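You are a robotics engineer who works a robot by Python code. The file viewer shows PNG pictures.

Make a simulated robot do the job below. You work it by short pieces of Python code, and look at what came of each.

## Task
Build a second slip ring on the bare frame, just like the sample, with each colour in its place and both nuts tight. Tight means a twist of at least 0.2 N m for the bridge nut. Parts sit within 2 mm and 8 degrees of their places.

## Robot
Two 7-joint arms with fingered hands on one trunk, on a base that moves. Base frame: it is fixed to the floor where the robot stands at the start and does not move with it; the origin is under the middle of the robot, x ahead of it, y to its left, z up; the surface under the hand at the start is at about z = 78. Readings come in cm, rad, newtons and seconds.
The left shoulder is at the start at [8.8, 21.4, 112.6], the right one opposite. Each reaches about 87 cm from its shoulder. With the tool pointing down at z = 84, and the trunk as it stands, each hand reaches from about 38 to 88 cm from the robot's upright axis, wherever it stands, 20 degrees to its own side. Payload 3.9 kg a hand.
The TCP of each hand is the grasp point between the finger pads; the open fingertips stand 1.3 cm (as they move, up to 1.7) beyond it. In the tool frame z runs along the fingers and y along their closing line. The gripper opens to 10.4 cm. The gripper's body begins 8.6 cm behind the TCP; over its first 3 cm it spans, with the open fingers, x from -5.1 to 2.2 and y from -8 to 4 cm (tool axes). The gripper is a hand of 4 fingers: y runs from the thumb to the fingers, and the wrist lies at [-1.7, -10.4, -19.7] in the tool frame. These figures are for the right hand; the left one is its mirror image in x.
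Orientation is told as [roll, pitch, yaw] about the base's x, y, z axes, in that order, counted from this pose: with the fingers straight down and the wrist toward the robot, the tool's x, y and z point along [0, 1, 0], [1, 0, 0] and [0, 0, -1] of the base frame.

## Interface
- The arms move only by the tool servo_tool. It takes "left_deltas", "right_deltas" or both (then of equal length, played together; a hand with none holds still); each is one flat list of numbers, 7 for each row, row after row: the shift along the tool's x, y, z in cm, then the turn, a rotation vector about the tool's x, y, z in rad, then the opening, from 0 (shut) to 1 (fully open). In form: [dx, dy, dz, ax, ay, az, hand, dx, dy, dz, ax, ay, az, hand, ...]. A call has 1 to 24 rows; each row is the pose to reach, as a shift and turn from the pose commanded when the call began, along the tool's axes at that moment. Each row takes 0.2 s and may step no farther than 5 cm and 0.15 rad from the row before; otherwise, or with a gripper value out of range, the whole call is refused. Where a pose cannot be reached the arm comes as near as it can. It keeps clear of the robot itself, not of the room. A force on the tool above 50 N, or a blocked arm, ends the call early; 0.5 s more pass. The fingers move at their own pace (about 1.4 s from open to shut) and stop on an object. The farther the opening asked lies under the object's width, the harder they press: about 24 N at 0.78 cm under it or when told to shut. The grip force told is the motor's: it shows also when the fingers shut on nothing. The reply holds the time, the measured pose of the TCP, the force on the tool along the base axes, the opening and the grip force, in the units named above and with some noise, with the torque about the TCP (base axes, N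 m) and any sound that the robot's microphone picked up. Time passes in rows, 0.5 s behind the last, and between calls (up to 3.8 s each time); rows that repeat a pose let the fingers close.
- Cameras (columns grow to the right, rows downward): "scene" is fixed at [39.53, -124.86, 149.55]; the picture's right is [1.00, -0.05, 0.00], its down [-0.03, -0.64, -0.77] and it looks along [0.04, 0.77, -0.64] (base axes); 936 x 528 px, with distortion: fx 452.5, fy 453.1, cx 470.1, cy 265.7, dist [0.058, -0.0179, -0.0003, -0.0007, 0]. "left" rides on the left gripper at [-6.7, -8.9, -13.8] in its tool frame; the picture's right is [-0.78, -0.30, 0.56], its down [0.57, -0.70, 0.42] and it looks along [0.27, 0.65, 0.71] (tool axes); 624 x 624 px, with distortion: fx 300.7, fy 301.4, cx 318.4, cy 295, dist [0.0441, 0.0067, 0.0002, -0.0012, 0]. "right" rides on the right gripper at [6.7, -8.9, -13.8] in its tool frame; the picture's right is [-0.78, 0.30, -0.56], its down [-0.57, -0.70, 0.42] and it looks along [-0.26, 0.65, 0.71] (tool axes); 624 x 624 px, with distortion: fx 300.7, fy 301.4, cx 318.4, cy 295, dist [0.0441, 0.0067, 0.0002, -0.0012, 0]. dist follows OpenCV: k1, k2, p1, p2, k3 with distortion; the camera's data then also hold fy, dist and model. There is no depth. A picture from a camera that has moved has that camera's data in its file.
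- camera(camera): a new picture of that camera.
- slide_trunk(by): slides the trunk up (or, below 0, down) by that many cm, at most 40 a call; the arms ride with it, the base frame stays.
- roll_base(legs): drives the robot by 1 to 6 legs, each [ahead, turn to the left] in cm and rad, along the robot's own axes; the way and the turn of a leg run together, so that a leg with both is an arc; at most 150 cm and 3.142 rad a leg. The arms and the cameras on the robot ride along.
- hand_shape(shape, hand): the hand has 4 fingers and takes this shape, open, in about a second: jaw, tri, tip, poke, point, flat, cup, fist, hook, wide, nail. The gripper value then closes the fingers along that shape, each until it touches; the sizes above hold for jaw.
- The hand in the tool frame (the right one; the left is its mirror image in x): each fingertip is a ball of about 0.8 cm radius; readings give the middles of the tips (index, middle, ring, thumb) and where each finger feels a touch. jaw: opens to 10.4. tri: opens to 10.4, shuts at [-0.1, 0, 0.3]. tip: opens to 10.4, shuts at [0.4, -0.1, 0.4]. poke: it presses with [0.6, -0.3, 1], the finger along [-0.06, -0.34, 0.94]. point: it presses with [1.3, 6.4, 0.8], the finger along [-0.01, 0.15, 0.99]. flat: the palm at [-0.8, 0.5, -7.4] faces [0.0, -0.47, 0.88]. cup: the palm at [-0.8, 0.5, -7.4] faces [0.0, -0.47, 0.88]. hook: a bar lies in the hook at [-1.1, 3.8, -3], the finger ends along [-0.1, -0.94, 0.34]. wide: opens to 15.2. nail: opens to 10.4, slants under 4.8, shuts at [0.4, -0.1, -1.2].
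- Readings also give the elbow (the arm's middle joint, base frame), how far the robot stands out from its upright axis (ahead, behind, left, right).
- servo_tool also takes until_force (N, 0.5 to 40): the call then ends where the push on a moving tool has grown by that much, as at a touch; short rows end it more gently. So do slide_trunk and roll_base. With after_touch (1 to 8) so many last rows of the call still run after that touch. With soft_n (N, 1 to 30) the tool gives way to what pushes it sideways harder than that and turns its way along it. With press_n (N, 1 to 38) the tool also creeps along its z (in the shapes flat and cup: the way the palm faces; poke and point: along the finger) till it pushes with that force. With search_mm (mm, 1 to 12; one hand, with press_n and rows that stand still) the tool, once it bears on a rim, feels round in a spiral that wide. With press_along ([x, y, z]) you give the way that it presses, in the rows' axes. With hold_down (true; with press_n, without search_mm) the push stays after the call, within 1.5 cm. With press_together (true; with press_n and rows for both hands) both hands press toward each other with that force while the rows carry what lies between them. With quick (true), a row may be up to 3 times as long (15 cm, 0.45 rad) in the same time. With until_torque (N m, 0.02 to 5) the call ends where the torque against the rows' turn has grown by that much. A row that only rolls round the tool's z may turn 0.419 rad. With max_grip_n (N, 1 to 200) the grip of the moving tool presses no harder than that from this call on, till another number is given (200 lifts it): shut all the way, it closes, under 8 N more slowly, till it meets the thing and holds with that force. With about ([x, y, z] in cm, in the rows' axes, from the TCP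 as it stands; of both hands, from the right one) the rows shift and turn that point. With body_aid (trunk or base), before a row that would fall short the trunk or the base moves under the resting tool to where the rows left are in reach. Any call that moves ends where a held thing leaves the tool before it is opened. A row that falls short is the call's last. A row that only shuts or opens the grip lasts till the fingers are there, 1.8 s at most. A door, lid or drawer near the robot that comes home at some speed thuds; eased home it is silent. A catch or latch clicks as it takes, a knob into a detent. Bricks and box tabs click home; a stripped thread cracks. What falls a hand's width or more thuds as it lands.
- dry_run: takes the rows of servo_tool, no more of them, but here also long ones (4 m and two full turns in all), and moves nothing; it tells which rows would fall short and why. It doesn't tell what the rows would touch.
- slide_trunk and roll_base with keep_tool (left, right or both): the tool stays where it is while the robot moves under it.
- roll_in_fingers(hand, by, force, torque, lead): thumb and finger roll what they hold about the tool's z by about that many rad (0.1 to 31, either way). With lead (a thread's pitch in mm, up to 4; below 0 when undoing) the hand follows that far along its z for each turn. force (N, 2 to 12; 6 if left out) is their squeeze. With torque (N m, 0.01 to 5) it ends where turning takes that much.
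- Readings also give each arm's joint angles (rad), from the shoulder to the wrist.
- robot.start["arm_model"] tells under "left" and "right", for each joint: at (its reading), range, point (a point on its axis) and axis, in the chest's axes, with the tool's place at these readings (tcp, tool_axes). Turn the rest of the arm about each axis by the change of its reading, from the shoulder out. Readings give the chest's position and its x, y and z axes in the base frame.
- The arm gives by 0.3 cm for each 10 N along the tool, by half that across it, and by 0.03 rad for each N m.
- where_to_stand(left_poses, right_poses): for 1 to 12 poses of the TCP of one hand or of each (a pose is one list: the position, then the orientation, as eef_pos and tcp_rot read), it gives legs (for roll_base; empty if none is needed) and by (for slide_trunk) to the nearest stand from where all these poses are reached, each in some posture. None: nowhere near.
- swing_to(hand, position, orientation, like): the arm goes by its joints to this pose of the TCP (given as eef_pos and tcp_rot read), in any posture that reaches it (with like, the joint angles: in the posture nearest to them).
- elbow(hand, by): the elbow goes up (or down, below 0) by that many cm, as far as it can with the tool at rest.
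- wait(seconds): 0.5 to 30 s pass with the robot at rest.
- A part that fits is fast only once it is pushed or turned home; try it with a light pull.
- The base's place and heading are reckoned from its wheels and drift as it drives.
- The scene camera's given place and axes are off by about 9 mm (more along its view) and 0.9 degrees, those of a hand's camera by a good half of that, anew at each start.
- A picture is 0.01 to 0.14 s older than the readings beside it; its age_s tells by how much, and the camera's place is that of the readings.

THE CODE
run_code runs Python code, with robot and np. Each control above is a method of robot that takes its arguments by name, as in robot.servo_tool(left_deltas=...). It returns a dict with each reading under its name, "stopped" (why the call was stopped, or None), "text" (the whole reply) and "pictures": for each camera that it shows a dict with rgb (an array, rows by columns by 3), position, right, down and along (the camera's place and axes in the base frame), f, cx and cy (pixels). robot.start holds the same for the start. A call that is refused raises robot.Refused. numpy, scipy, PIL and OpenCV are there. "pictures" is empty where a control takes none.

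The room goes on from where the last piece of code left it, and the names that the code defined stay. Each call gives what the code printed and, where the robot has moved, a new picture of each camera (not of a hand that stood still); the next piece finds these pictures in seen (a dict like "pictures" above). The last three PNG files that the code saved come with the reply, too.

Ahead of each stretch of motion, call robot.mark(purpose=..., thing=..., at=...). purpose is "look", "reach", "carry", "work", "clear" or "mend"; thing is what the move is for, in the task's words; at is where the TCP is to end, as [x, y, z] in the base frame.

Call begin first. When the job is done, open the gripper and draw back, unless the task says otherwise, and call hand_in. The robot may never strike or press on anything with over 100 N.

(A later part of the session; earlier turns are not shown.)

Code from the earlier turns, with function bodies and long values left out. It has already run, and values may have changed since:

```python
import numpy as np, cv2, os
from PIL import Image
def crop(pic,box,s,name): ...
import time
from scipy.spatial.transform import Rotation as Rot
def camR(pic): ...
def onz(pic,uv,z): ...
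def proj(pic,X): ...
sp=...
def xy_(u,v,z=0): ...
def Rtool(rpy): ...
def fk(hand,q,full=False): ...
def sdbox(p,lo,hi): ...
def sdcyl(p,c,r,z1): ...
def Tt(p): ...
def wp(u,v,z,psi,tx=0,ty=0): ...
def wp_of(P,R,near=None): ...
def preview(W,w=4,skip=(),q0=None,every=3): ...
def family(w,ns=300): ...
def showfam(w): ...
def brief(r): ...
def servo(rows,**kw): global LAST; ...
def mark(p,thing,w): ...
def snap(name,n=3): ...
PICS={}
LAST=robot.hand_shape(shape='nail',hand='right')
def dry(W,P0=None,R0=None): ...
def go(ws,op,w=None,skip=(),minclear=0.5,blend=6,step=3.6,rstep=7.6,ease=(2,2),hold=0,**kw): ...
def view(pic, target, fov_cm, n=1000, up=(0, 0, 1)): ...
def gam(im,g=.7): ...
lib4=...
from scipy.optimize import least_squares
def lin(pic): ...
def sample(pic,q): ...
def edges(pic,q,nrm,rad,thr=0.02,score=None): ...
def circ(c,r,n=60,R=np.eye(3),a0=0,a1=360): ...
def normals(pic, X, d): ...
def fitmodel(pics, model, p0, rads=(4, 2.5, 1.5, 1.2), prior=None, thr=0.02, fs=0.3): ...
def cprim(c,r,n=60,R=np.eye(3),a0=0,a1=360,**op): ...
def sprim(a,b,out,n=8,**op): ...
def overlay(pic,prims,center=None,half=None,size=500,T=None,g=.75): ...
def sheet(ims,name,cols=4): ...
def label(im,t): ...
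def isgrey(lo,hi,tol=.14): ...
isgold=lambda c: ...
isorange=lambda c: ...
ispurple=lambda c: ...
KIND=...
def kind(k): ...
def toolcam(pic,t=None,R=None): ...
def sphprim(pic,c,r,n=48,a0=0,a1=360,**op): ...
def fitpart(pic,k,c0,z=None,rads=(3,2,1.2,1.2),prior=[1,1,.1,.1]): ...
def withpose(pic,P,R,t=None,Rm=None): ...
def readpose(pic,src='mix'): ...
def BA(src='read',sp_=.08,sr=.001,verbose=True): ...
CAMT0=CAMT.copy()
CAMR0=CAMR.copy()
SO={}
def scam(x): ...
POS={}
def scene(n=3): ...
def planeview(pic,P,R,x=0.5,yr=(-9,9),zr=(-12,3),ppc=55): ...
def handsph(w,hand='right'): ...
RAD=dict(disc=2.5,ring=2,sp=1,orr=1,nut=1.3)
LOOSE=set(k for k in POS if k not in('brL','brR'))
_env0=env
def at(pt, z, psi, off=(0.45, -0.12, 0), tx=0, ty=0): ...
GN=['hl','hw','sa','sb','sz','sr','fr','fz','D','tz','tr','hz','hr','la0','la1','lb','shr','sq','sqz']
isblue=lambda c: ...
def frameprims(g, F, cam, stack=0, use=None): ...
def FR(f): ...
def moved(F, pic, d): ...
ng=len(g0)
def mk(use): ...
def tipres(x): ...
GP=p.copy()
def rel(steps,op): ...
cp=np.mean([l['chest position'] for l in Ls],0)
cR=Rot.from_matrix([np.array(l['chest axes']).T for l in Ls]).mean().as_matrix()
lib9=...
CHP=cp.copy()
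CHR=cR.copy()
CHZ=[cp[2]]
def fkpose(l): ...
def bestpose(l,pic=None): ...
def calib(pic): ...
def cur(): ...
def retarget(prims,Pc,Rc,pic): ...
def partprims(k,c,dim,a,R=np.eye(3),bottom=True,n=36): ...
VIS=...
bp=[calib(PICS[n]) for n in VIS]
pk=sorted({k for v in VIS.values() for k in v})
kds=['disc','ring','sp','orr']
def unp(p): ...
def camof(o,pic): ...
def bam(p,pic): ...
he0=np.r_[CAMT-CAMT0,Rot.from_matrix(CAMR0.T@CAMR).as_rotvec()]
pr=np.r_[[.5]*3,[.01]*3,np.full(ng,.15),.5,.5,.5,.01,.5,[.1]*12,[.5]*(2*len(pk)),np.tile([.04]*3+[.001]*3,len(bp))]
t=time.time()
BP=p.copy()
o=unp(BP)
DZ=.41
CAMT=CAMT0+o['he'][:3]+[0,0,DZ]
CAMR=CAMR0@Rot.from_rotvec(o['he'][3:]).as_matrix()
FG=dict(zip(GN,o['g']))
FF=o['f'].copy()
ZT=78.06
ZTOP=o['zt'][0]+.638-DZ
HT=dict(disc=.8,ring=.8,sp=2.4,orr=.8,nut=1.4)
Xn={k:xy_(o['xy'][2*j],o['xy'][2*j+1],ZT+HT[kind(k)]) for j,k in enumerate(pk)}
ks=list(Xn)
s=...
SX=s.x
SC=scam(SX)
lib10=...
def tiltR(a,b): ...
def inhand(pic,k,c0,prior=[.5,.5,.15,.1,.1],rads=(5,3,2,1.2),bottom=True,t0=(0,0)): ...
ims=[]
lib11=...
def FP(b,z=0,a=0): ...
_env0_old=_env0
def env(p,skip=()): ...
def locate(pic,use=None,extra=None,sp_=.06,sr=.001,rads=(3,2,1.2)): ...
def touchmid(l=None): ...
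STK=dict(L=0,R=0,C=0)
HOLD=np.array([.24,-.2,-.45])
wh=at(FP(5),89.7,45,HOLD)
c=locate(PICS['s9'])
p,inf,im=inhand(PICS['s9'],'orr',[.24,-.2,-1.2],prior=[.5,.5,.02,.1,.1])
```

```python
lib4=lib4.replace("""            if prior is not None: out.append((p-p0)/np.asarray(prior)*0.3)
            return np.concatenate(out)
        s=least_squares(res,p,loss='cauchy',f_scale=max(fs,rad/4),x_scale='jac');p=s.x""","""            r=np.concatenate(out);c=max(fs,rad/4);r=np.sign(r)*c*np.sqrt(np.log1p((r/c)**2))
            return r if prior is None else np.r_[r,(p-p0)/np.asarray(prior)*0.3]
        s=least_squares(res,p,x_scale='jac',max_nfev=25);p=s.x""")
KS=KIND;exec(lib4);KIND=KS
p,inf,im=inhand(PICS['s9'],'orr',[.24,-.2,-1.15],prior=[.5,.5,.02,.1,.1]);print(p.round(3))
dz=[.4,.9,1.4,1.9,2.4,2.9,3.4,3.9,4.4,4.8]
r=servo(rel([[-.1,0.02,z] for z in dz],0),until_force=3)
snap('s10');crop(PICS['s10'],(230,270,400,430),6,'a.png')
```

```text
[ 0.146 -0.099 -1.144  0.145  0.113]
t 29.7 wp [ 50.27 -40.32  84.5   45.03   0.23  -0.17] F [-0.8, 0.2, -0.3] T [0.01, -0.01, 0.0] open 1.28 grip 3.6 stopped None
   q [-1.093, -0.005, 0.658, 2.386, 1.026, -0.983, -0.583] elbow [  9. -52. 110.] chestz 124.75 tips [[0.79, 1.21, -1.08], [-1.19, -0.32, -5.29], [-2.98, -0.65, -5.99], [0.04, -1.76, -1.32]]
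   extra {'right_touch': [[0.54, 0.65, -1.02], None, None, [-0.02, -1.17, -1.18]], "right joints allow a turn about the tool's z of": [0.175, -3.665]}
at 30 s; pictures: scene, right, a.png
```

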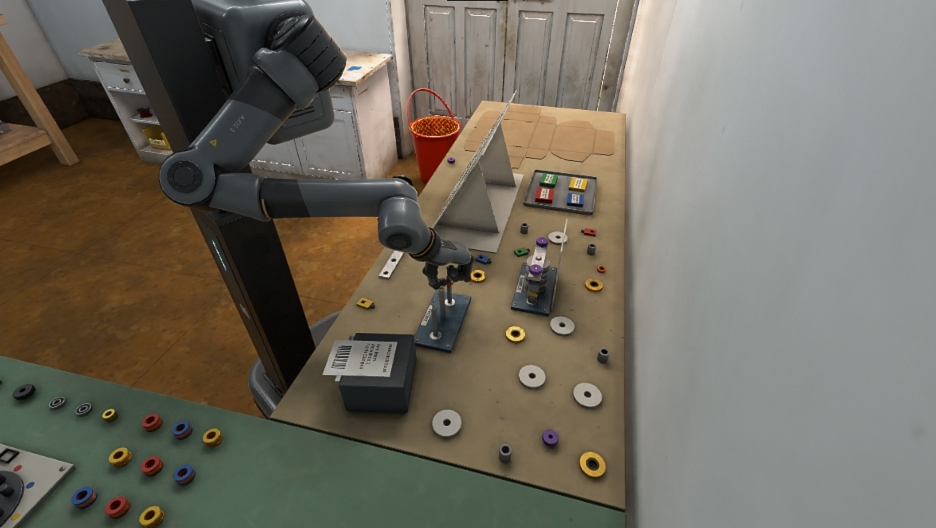

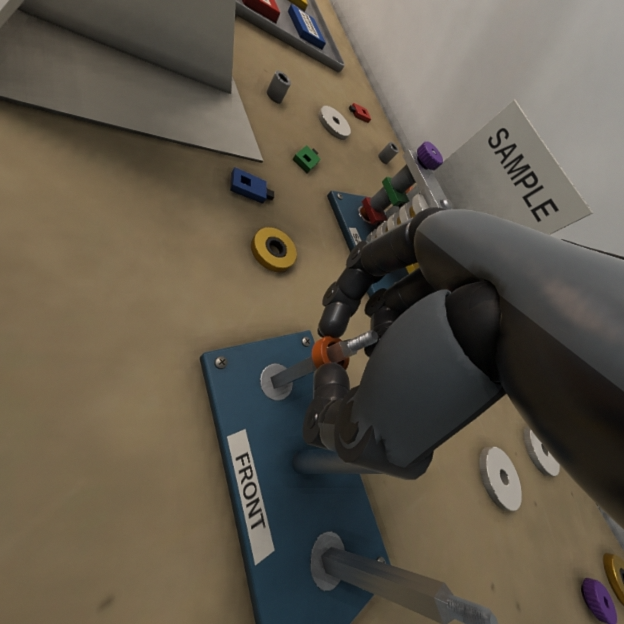

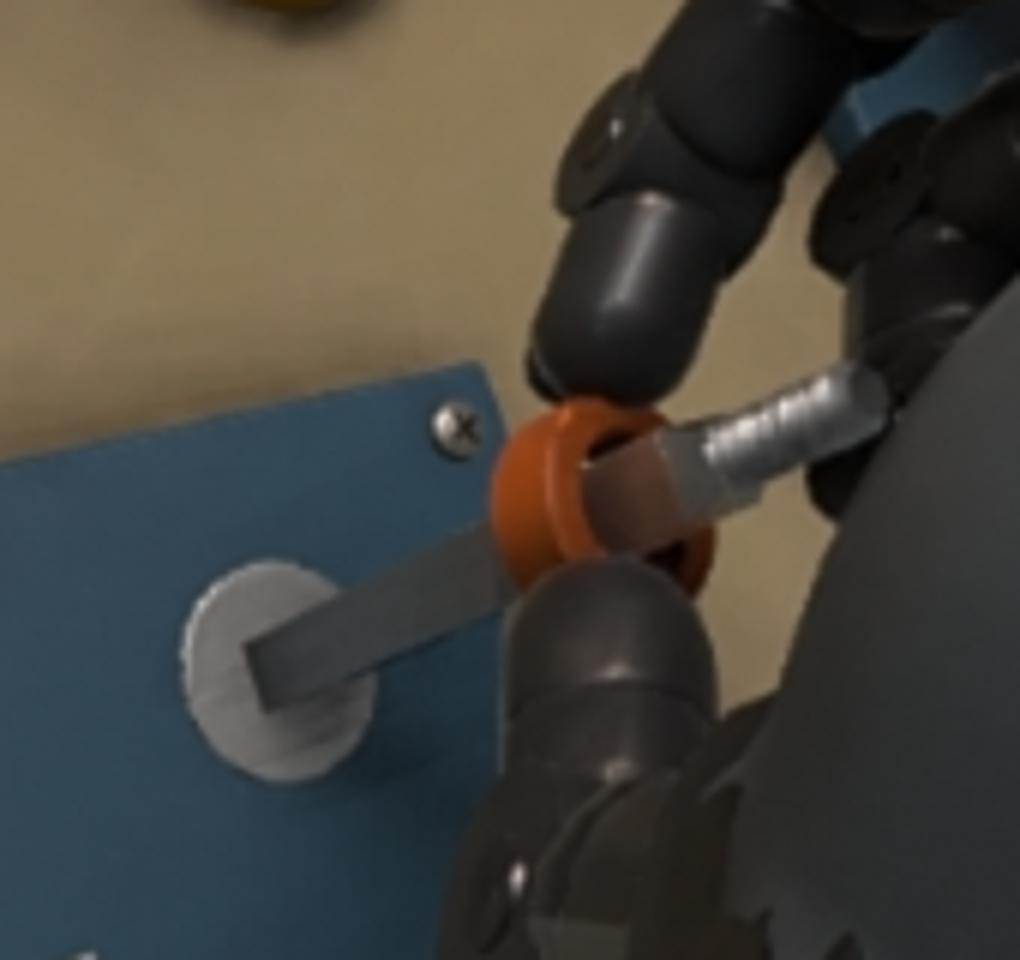

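```python
mark('clear','orange spacer',wp(50.3,-40.3,89.3,45))
r=servo(rel([[0,0,0]],.3))
STK['L']=.8
mark('reach','white disc',wp(70.3,-55.3,79.3,45))
w0=wp_of(*cur())
go([wp(w0[0],w0[1],90.3,46),wp(59,-46,92,46)],.3,blend=1.2,minclear=-1,skip=['table']);snap('s11')
```

```text
t 31.0 wp [ 50.28 -40.33  84.5   45.03   0.11  -0.17] F [-0.3, 0.0, -0.8] T [-0.02, 0.0, 0.04] open 3.19 grip 0.0 stopped None
   q [-1.093, -0.007, 0.658, 2.386, 1.026, -0.983, -0.583] elbow [  9. -52. 110.] chestz 124.75 tips [[0.9, 2.3, -1.16], [-1.06, -0.32, -4.6], [-2.99, -0.68, -5.43], [0.0, -2.47, -1.38]]
   extra {'left_mean force': [-0.11, 0.1, -0.12], 'right_mean force': [-0.32, -0.04, -0.24], "right joints allow a turn about the tool's z of": [0.175, -3.665]}
rows 7 clear (np.float64(0.3), 'frame') every row is in reach
t 33.0 wp [ 59.11 -46.06  92.01  45.72   0.06   0.  ] F [0.4, -0.4, 1.4] T [-0.02, 0.03, 0.02] open 3.21 grip 0.1 stopped None
   q [-0.925, 0.246, 1.035, 2.203, 1.286, -1.241, -0.576] elbow [ 18. -55. 108.] chestz 124.74 tips [[0.9, 2.3, -1.16], [-1.06, -0.32, -4.6], [-2.99, -0.68, -5.43], [0.0, -2.47, -1.38]]
   extra {"right joints allow a turn about the tool's z of": [4.887, -3.142]}
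   arm clear [np.float64(17.200078006775602), 'printer']
at 33 s; pictures: scene, right
```

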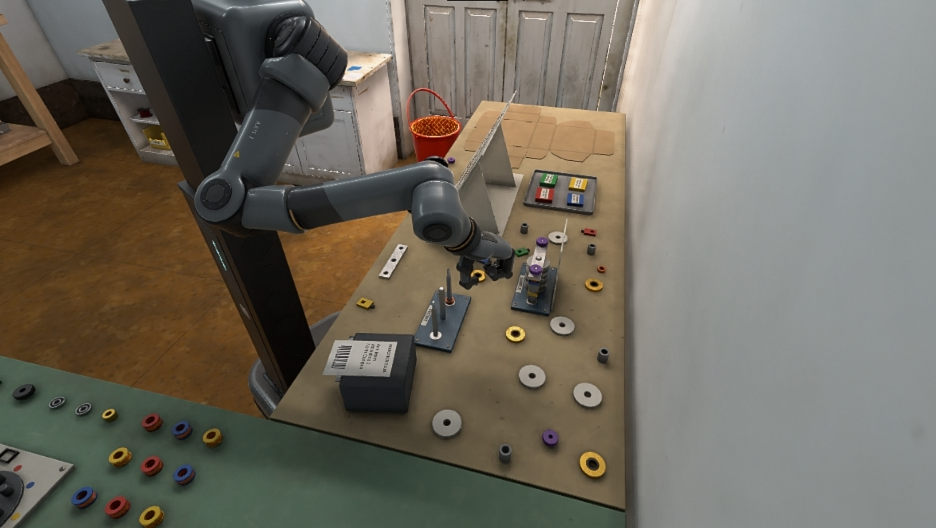

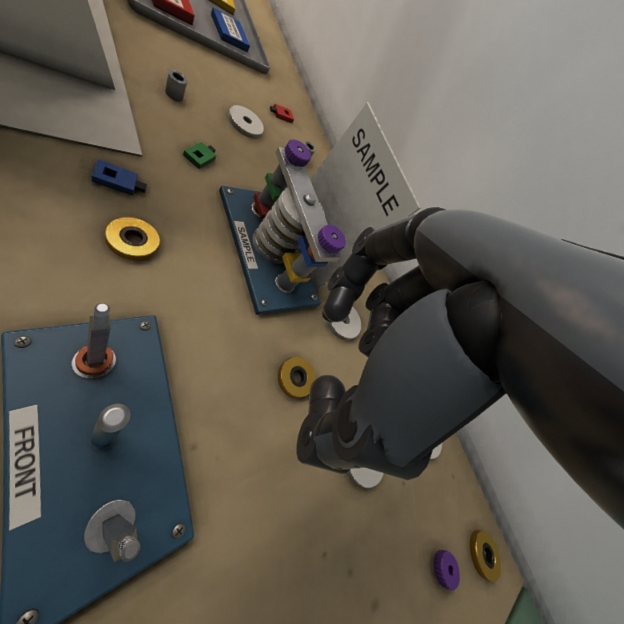

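```python
LAST=robot.hand_shape(shape='tri',hand='right');brief(LAST);SHAPE='tri'
wh=at(POS['disc3'],81.8,45,(0,0,0))
go([wp(69,-54,88,45),wh],.62,w=7,skip=['table','disc3']);snap('d1')
c=calib(PICS['d1']);X_,r_,inf,im=fitpart(c,'disc3',xy_(*POS['disc3']));print(Tt(X_).round(2),r_,inf['n'],((X_-c['P'])@c['R']).round(2))
Image.fromarray(im).save('a.png')
```

```text
t 33.9 wp [ 59.13 -46.06  91.96  45.72   0.06   0.11] F [-0.6, -0.4, 0.7] T [-0.03, 0.02, -0.01] open 9.14 grip 0.0 stopped None
   q [-0.923, 0.246, 1.033, 2.203, 1.286, -1.241, -0.574] elbow [ 18. -55. 108.] chestz 124.74 tips [[1.2, 5.71, 0.31], [-1.15, 5.18, 0.45], [-2.99, -0.68, -5.43], [-0.07, -5.87, 0.23]]
rows 8 clear (np.float64(5.0), 'disc4') every row is in reach
t 36.0 wp [ 70.3  -55.21  81.8   45.49  -0.06  -0.23] F [-0.3, 0.7, 0.0] T [0.02, -0.03, 0.0] open 6.47 grip 0.0 stopped None
   q [-0.616, 0.567, 1.042, 1.384, 1.335, -1.194, -0.988] elbow [ 31. -53. 106.] chestz 124.64 tips [[1.03, 3.88, 0.47], [-1.08, 4.0, 0.33], [-2.99, -0.68, -5.43], [0.0, -3.95, 0.3]]
   extra {"right joints allow a turn about the tool's z of": [3.665, -0.873]}
   arm clear [np.float64(12.025973877561704), 'printer']
[ 70.35 -55.19  78.86] [2.4998887  0.65373178] 100 [0.02 0.04 2.96]
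at 36 s; pictures: scene, right, a.png
```

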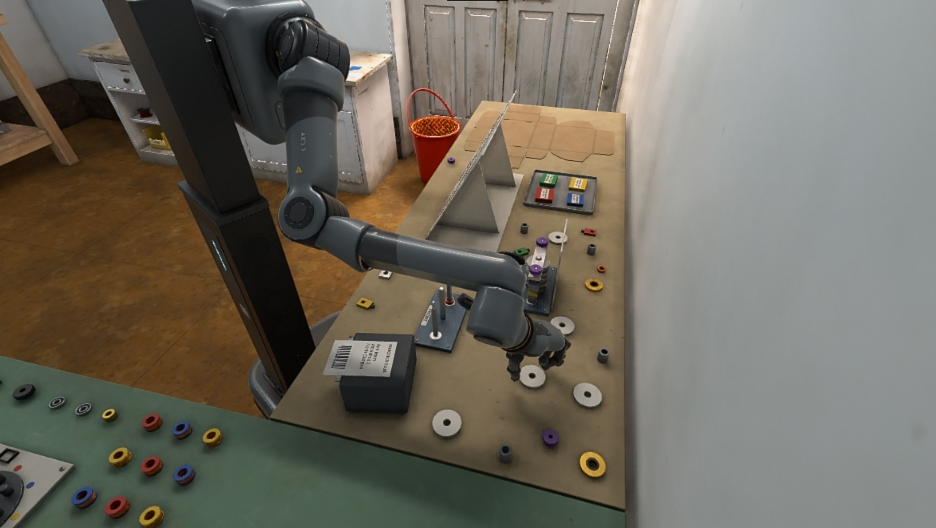

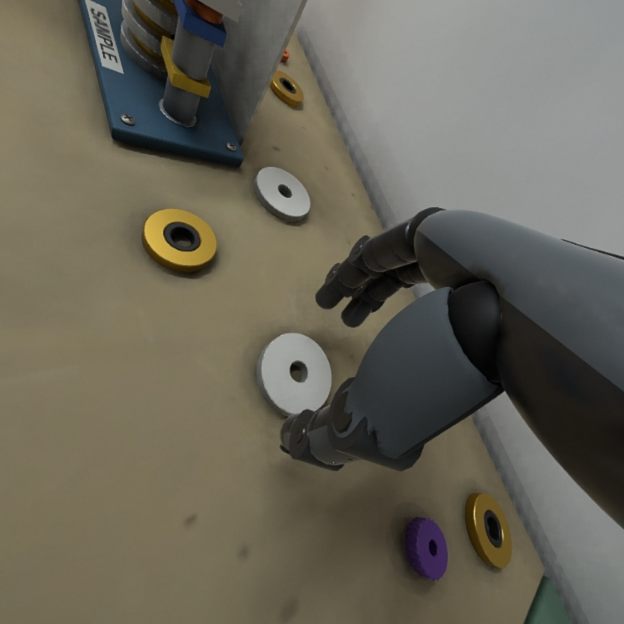

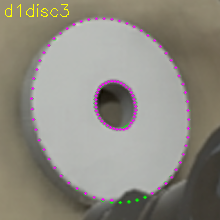

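```python
r=servo(rel([[0,0,z] for z in[.5,1,1.5,2,2.3,2.5,2.62]],.62),until_force=2.5)
r=servo(rel([[0,0,0]],0),max_grip_n=6)
snap('d2')
mark('carry','white disc',wp(49.9,-45.3,82,45))
r=servo(rel([[0,0,-.7],[0,0,-1.5],[0,0,-2.4]],0))
snap('d3')
ims=[]
for n in['d2','d3']:
    p,inf,im=inhand(PICS[n],'disc',[0,0,.4],prior=[.5,.5,.05,.1,.1]);print(n,p[:3].round(2),np.degrees(p[3:]).round(1),inf['n'],inf['of'],inf['rms']);ims.append(im)
sheet(ims,'a.png',2)
```

```text
t 37.7 wp [ 70.34 -55.33  79.27  45.32  -0.11  -0.29] F [-0.6, 0.4, 1.5] T [-0.01, 0.0, 0.02] open 6.51 grip 0.1 stopped None
   q [-0.581, 0.569, 1.021, 1.307, 1.332, -1.161, -1.045] elbow [ 32. -52. 105.] chestz 124.64 tips [[1.03, 3.88, 0.47], [-1.08, 4.0, 0.33], [-2.99, -0.68, -5.43], [0.04, -4.12, 0.33]]
   extra {'right_touch': [None, [-0.94, 4.0, 1.29], None, [0.39, -4.56, 1.3]], "right joints allow a turn about the tool's z of": [3.491, -0.873]}
t 38.4 wp [ 70.31 -55.35  79.28  45.32  -0.06  -0.29] F [0.4, 0.1, 2.3] T [-0.02, 0.07, -0.02] open 5.4 grip 0.1 stopped None
   q [-0.581, 0.569, 1.019, 1.307, 1.33, -1.161, -1.044] elbow [ 31. -52. 105.] chestz 124.69 tips [[0.99, 3.23, 0.43], [-1.1, 3.31, 0.4], [-2.99, -0.68, -5.43], [-0.04, -3.93, 0.34]]
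   extra {'left_mean force': [-0.02, 0.14, -0.13], 'right_mean force': [-0.11, -0.09, 2.43], 'right_touch': [None, [-0.8, 3.06, 1.31], None, [0.4, -4.26, 1.34]], "right joints allow a turn about the tool's z of": [3.491, -0.873]}
t 39.5 wp [ 70.35 -55.25  81.51  45.32  -0.11  -0.29] F [-0.2, 0.7, -0.5] T [0.02, -0.01, 0.02] open 4.1 grip 5.8 stopped None
   q [-0.613, 0.565, 1.04, 1.379, 1.333, -1.189, -0.993] elbow [ 31. -53. 106.] chestz 124.72 tips [[0.92, 2.66, 0.32], [-1.01, 2.61, 0.42], [-2.98, -0.71, -5.84], [-0.11, -3.28, 0.29]]
   extra {'right_touch': [[0.77, 2.06, 0.48], [-0.89, 2.12, 0.6], None, [-0.06, -2.72, 0.53]], "right joints allow a turn about the tool's z of": [3.665, -0.873]}
d2 [0.11 0.14 0.43] [-0.1  0.4] 122 140 0.1918833144841025
d3 [ 0.04 -0.24  0.45] [0.6 1.8] 100 140 0.22970287418733173
at 40 s; pictures: scene, right, a.png
```

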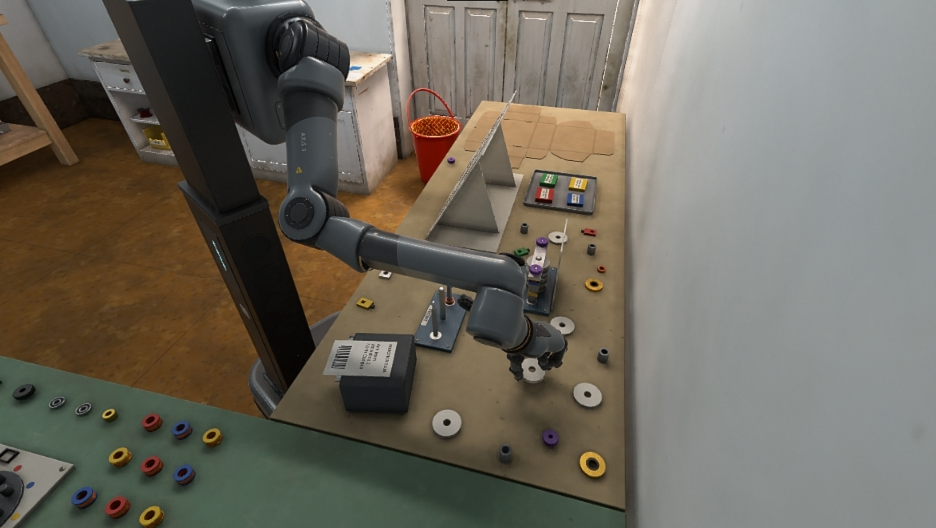

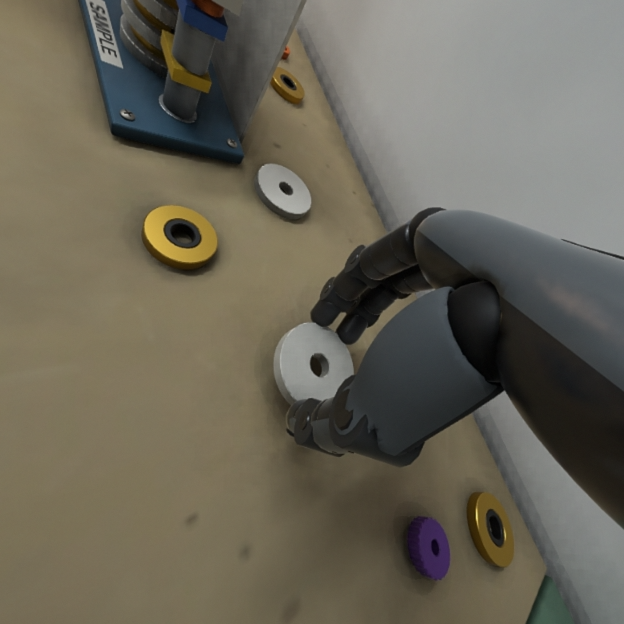

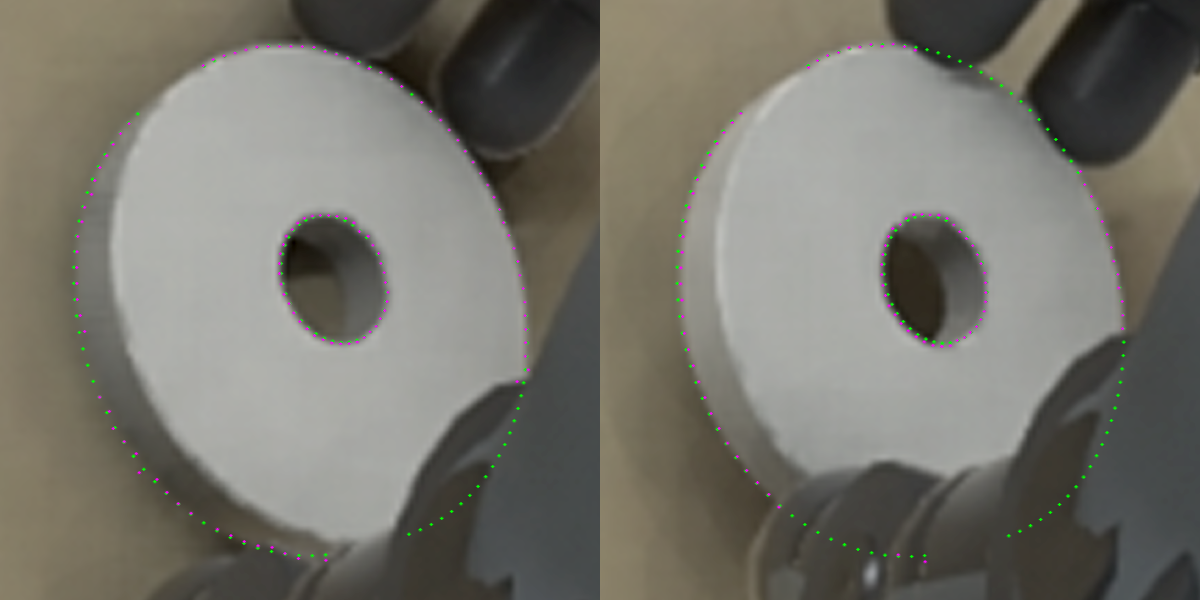

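```python
lib12=r'''
def bottom_of(p,h):  # hole centre at the part's underside, tool frame
    return p[:3]-tiltR(p[3],p[4])[:,2]*h
def aim(name,k,p0,b,ztip,zprior=.04,bottom=True):
    c=locate(snap(name));p,inf,im=inhand(PICS[name],k,p0[:3],prior=[.5,.5,zprior,.1,.1],t0=p0[3:5],bottom=bottom)
    tip=(xy_(*FP(b,ztip))-c['P'])@c['R'];bt=bottom_of(p,KIND[k]['h'])
    print('part',p[:3].round(2),np.degrees(p[3:]).round(1),inf['n'],round(inf['rms'],2),'under',bt.round(2),'tip',tip.round(2),'shift',(tip-bt).round(2),'touch',LAST.get('right_touch'))
    Image.fromarray(np.hstack([c['ov'](size=700),cv2.resize(im,(700,700))])).save('a.png')
    return tip-bt,p,c
'''
exec(lib12)
LOOSE.discard('disc3');HP=p.copy()
wh=at(FP(0),88.8,50,bottom_of(HP,.8));print(wh)
go([wp(66,-53,91.3,47),wp(54,-46,91,50),wh],0,w=5,blend=[8,3],skip=['table'])
sh,HP,c=aim('d4','disc',HP,0,FG['hz'])
```

```text
[ 50.07783927 -45.12093913  90.04709039  50.           0.           0.        ]
rows 10 clear (np.float64(1.5), 'frame') every row is in reach
t 40.2 wp [ 70.38 -55.24  81.53  45.32  -0.11  -0.29] F [0.0, 0.3, 0.0] T [0.01, -0.01, 0.02] open 2.14 grip 0.1 stopped stopped in row 2 (right hand): the held thing left the tool; the commanded pose is now the measured one
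   q [-0.613, 0.567, 1.04, 1.379, 1.335, -1.19, -0.993] elbow [ 31. -53. 106.] chestz 124.72 tips [[0.81, 1.75, 0.32], [-1.11, 1.69, 0.39], [-2.99, -0.72, -5.45], [-0.02, -2.11, 0.32]]
   extra {"right joints allow a turn about the tool's z of": [3.665, -1.047], 'stopped in row 2 (right hand)': 'the held thing left the tool; the commanded pose is now the measured one'}
   arm clear [np.float64(12.020326563255168), 'printer']
locate d4 [0. 0. 0.] [0. 0. 0.] 6 0.0
part [-0.18 -0.26  0.45] [4.6 1.4] 28 0.22 under [-0.16 -0.33  1.24] tip [21.56 -7.31 -6.24] shift [21.73 -6.99 -7.48] touch None
Traceback (most recent call last):
  File "code40", line 16, in <module>
    sh,HP,c=aim('d4','disc',HP,0,FG['hz'])
            ~~~^^^^^^^^^^^^^^^^^^^^^^^^^^^
cv2.error: OpenCV(4.12.0) :-1: error: (-5:Bad argument) in function 'circle'
> Overload resolution failed:
>  - Can't parse 'center'. Sequence item with index 0 has a wrong type
>  - Can't parse 'center'. Sequence item with index 0 has a wrong type
at 41 s; pictures: scene, right
```

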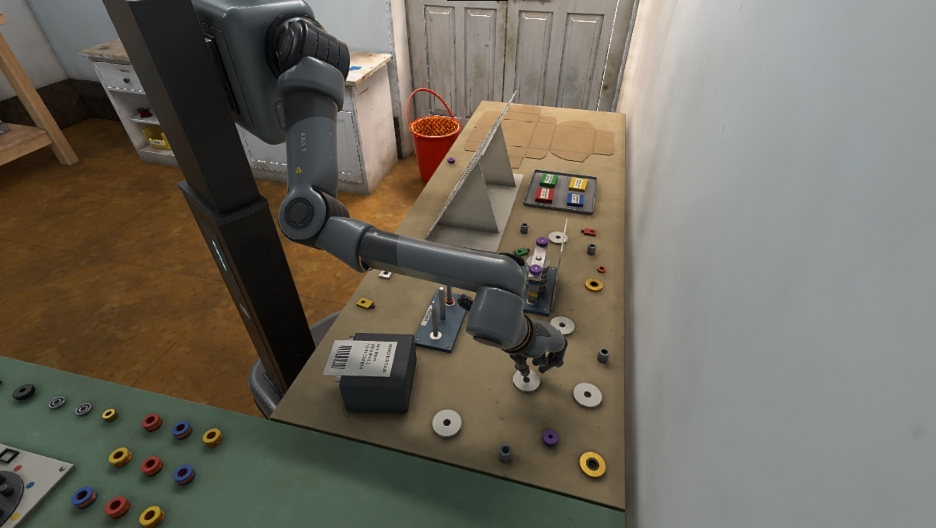

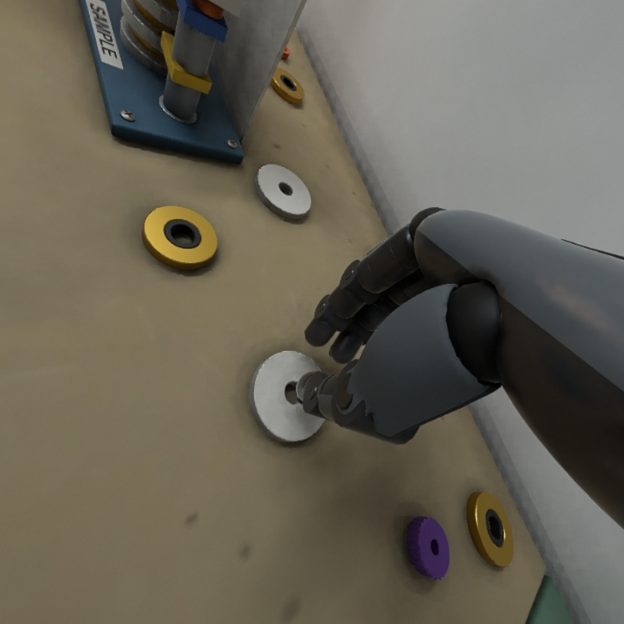

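```python
c=calib(PICS['d4']);X_,r_,inf,im=fitpart(c,'disc3',onz(c,(293,393),78.86));print(Tt(X_).round(2),r_,inf['n'],inf['rms'])
POS['disc3']=Tt(X_);LOOSE.add('disc3')
mark('mend','white disc',at(POS['disc3'],78.3,45))
LAST=robot.hand_shape(shape='nail',hand='right');brief(LAST);SHAPE='nail'
wh=at(POS['disc3'],80.6,45,(.5,-.1,0))
go([wh],.56,w=7,hold=3,skip=['table','disc3']);snap('d5')
c=calib(PICS['d5']);X_,r_,inf,im=fitpart(c,'disc3',xy_(*POS['disc3']));print(Tt(X_).round(2),r_,inf['n'],((X_-c['P'])@c['R']).round(2))
crop(c,(240,220,440,490),4,'a.png')
```

```text
[ 69.48 -56.29  78.86] [2.50373519 0.65219789] 71 0.11562432175303934
t 41.5 wp [ 70.35 -55.25  81.54  45.32  -0.11  -0.29] F [0.7, 0.9, -0.4] T [-0.01, 0.01, 0.0] open 9.35 grip 0.0 stopped None
   q [-0.614, 0.565, 1.04, 1.379, 1.333, -1.19, -0.993] elbow [ 31. -53. 106.] chestz 124.72 tips [[1.18, 5.26, 0.51], [-1.19, -0.5, -4.25], [-2.99, -0.72, -5.45], [0.04, -5.64, 0.17]]
rows 5 clear (np.float64(6.2), 'disc4') every row is in reach
t 43.1 wp [ 69.87 -56.71  80.51  44.75  -0.17  -0.29] F [-1.0, 0.4, 0.6] T [0.0, 0.01, -0.01] open 6.39 grip 5.8 stopped None
   q [-0.611, 0.569, 1.049, 1.328, 1.347, -1.183, -1.037] elbow [ 31. -53. 106.] chestz 124.72 tips [[0.93, 3.2, 0.02], [-1.05, -0.3, -4.9], [-3.01, -0.82, -5.63], [0.08, -3.38, -0.46]]
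   extra {'left_mean force': [-0.17, -0.17, 0.05], 'right_mean force': [0.09, 0.04, -0.1], "right joints allow a turn about the tool's z of": [3.665, -0.873]}
   arm clear [np.float64(11.797383692007909), 'printer']
[ 69.48 -56.38  78.86] [2.50449222 0.65227905] 96 [ 0.49 -0.11  1.74]
at 43 s; pictures: scene, right, a.png
```

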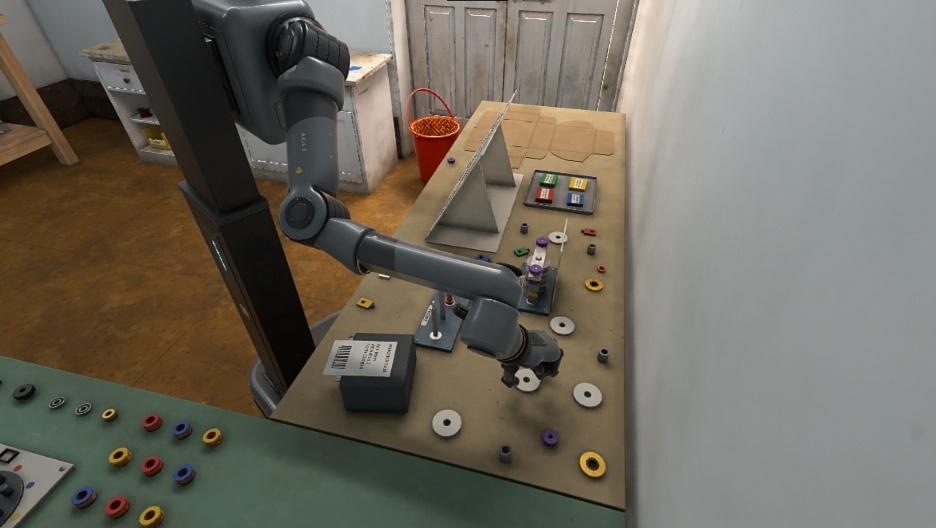

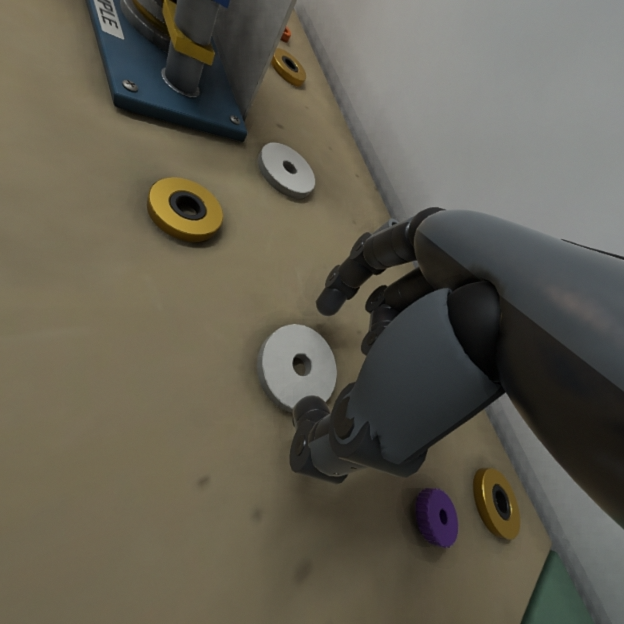

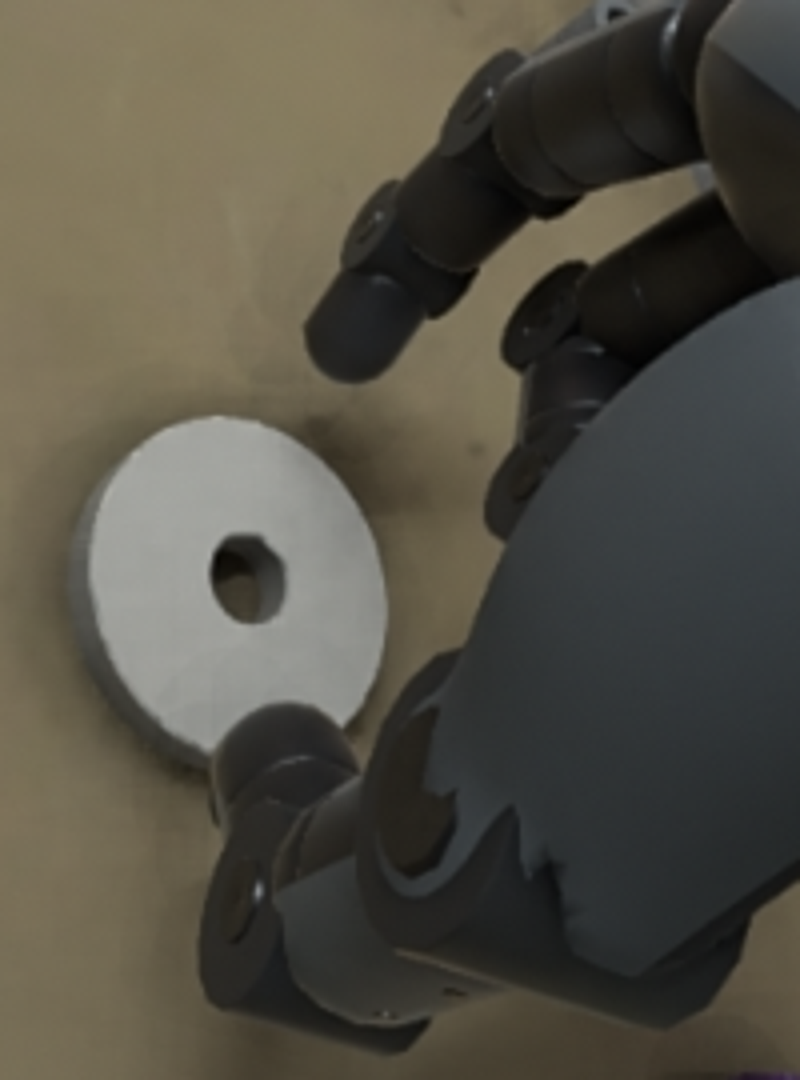

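```python
r=robot.dry_run(right_deltas=[0,0,0,0,0,0,.56]);print(r['text'],r.keys())
P_,R_=cur();print((np.array(r['right fingertips at the last pose, as now bent (base frame)'])-P_)@R_)
p=snap('d6');ims=[]
for nm in['d5','d6','s1']:
    pic=toolcam(PICS[nm]);tips=np.array(pic['read']['right_fingertips'])
    ims.append(overlay(pic,[sphprim(pic,tips[i],.8) for i in (0,3)],size=600,g=.5))
sheet(ims,'a.png',3)
S_=scene(4);Image.fromarray(gam(view(S_,P_-R_[:,2]*2,18,900),.6)).save('b.png')
```

```text
every row is in reach
right fingertips at the last pose, as now bent (base frame): [[52.3, -72.4, 80.6], [50.2, -75.9, 85.5], [50.7, -77.8, 86.3], [47.0, -76.3, 81.0]] dict_keys(['stopped', 'text', 'every row is in reach', 'right fingertips at the last pose, as now bent (base frame)', 'pictures'])
[[ 1.0849714   3.28435079 -0.0034908 ]
 [-1.07721345 -0.1840579  -4.89890681]
 [-2.99784763 -0.61623297 -5.68908973]
 [ 0.07084848 -3.21679293 -0.41176161]]
at 43 s; pictures: scene, a.png, b.png
```

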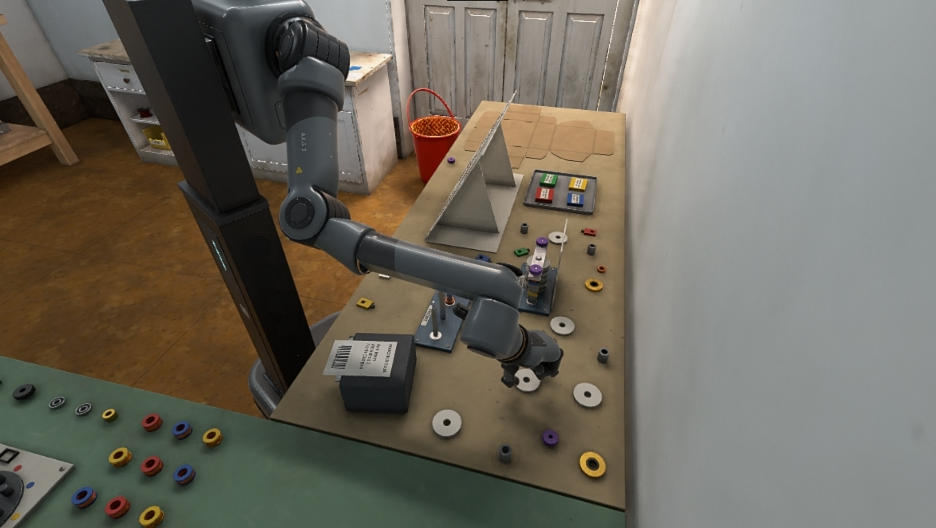

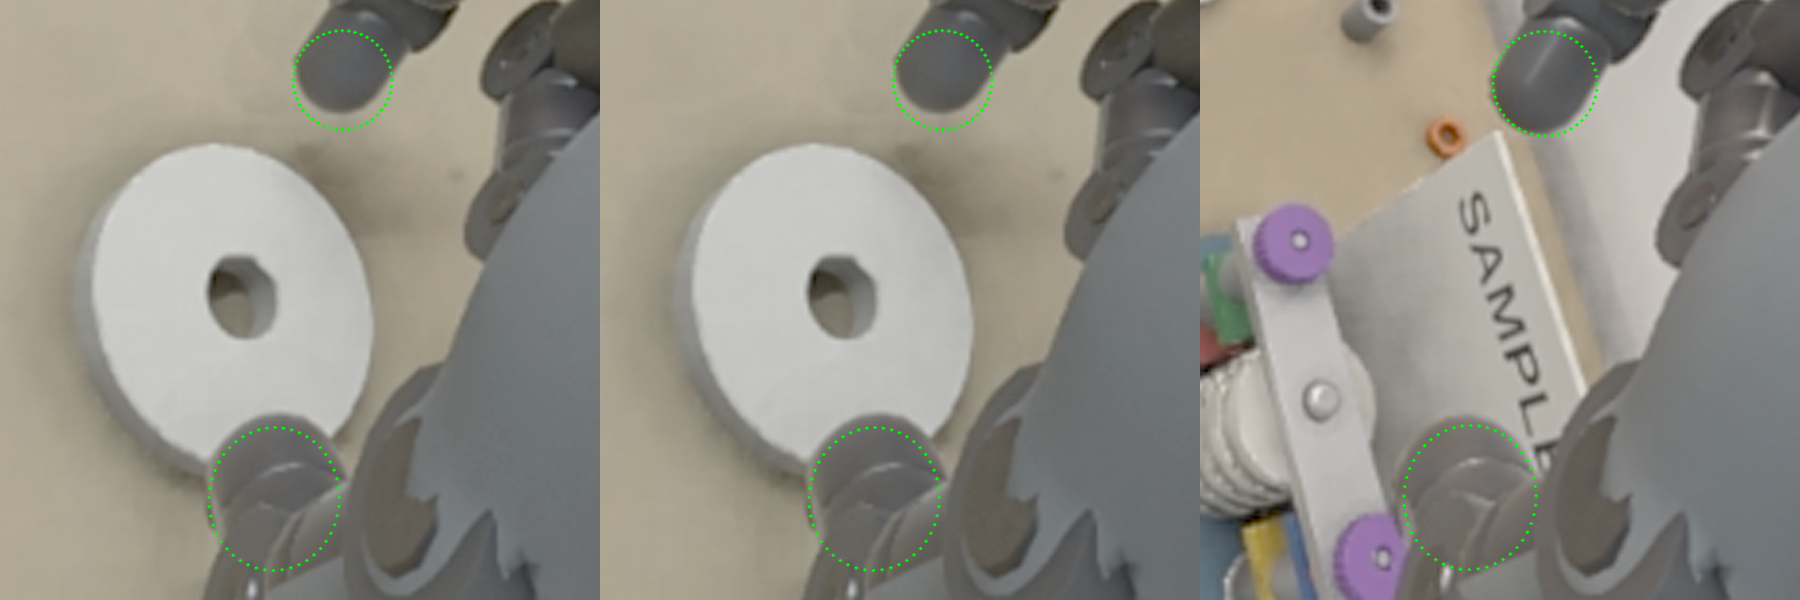

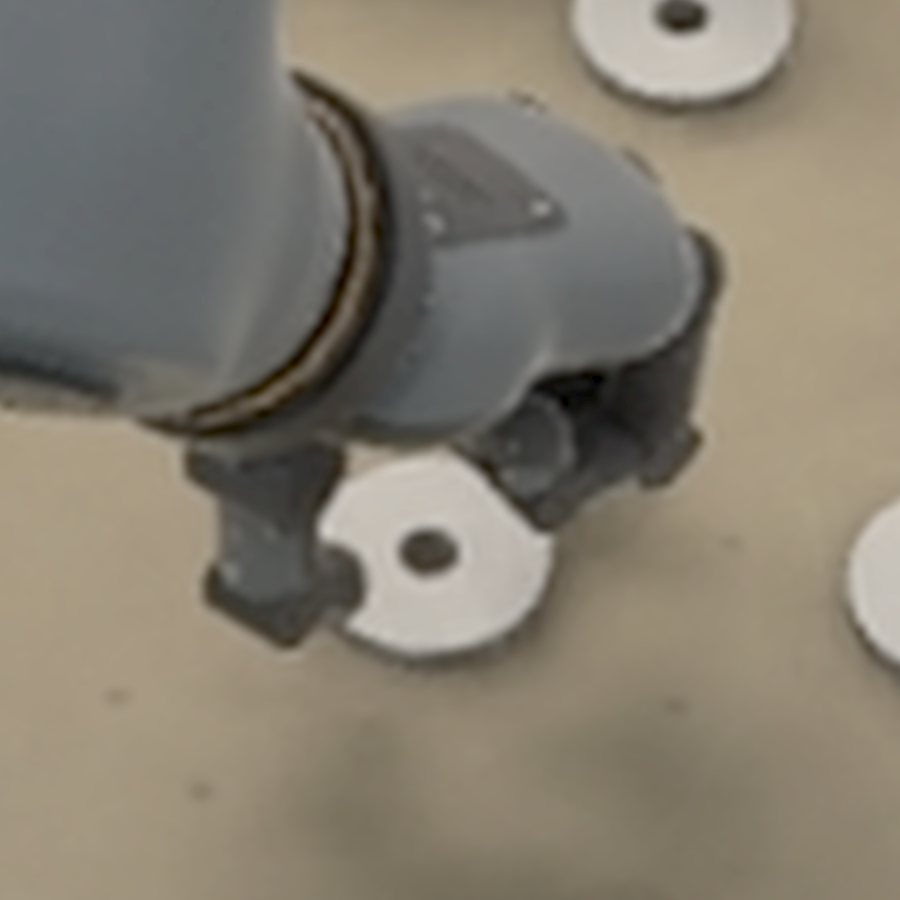

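```python
POS['disc3']=Tt(X_)
wh=at(POS['disc3'],79.3,45,(.52,-.1,.7),tx=-4)
go([wh],.62,w=7,hold=3,skip=['table','disc3'],max_grip_n=10);snap('d7')
c=calib(PICS['d7']);X_,r_,inf,im=fitpart(c,'disc3',xy_(*POS['disc3']));print(Tt(X_).round(2),r_,inf['n'],((X_-c['P'])@c['R']).round(2))
crop(c,(240,220,440,490),4,'a.png')
```

```text
rows 5 clear (np.float64(6.0), 'disc4') every row is in reach
t 44.4 wp [ 69.86 -56.52  79.94  45.09  -3.95   0.52] F [-0.3, -0.2, -0.1] T [-0.03, -0.02, 0.02] open 6.43 grip 0.1 stopped None
   q [-0.592, 0.559, 1.084, 1.278, 1.41, -1.185, -1.121] elbow [ 31. -53. 106.] chestz 124.72 tips [[0.98, 3.92, -0.13], [-1.12, -0.38, -4.62], [-3.0, -0.62, -5.42], [0.0, -4.1, -0.2]]
   extra {'left_mean force': [-0.01, 0.26, -0.11], 'right_mean force': [-0.25, -0.08, -0.23], "right joints allow a turn about the tool's z of": [3.665, -0.698]}
   arm clear [np.float64(11.243028957776659), 'printer']
[ 69.51 -56.31  78.86] [2.50334017 0.65923531] 104 [ 0.46 -0.2   1.17]
at 44 s; pictures: scene, right, a.png
```

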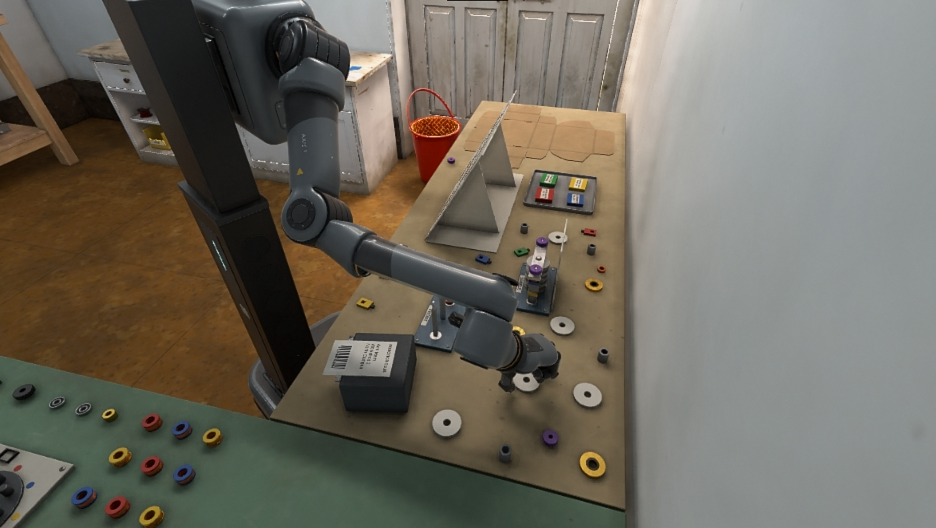

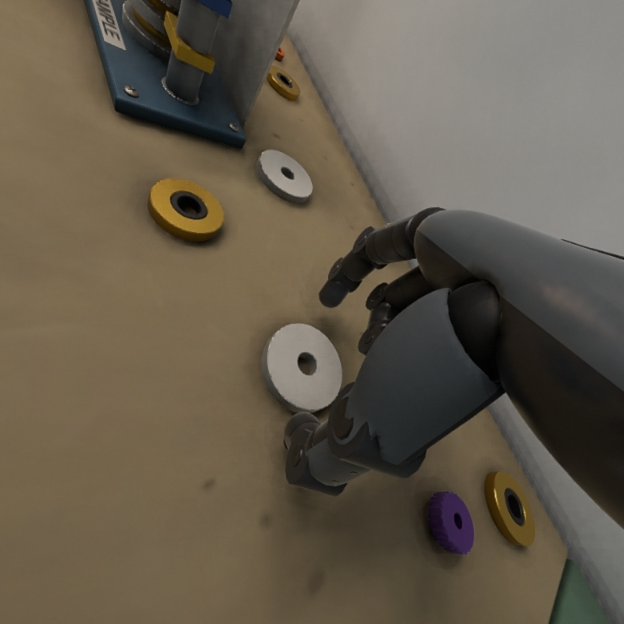

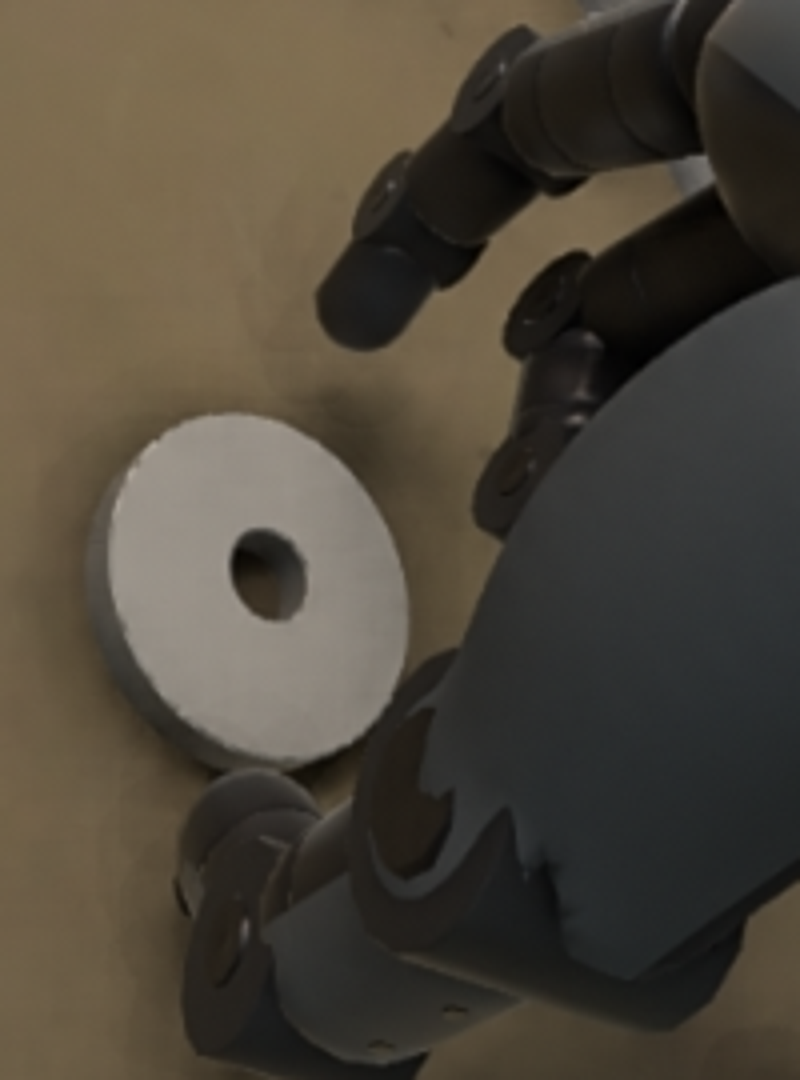

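```python
wh=at(POS['disc3'],79.2,45,(.5,-.1,.5),tx=-.8)
go([wh],lambda n:np.r_[[.59,.59,.56,.56],[.53]*(n-4)],w=7,hold=5,skip=['table','disc3']);snap('d8')
c=calib(PICS['d8']);X_,r_,inf,im=fitpart(c,'disc3',xy_(*POS['disc3']));print(Tt(X_).round(2),r_,inf['n'],((X_-c['P'])@c['R']).round(2))
crop(c,(240,220,440,490),4,'a.png')
```

```text
rows 7 clear (np.float64(5.5), 'disc4') every row is in reach
t 46.7 wp [ 69.84 -56.74  79.61  45.26  -0.8   -0.29] F [0.0, 0.4, 0.3] T [0.02, 0.0, 0.0] open 5.54 grip 0.1 stopped None
   q [-0.597, 0.571, 1.051, 1.288, 1.361, -1.176, -1.08] elbow [ 31. -53. 106.] chestz 124.72 tips [[1.0, 3.29, -0.66], [-1.12, -0.34, -4.66], [-2.97, -0.67, -5.49], [-0.01, -3.47, -0.83]]
   extra {'left_mean force': [-0.17, 0.09, 0.05], 'right_mean force': [0.26, 0.1, 0.02], "right joints allow a turn about the tool's z of": [3.491, -0.698]}
   arm clear [np.float64(11.386679580848206), 'printer']
[ 69.46 -56.33  78.86] [2.49743811 0.6530372 ] 98 [0.61 0.   0.84]
at 47 s; pictures: scene, right, a.png
```

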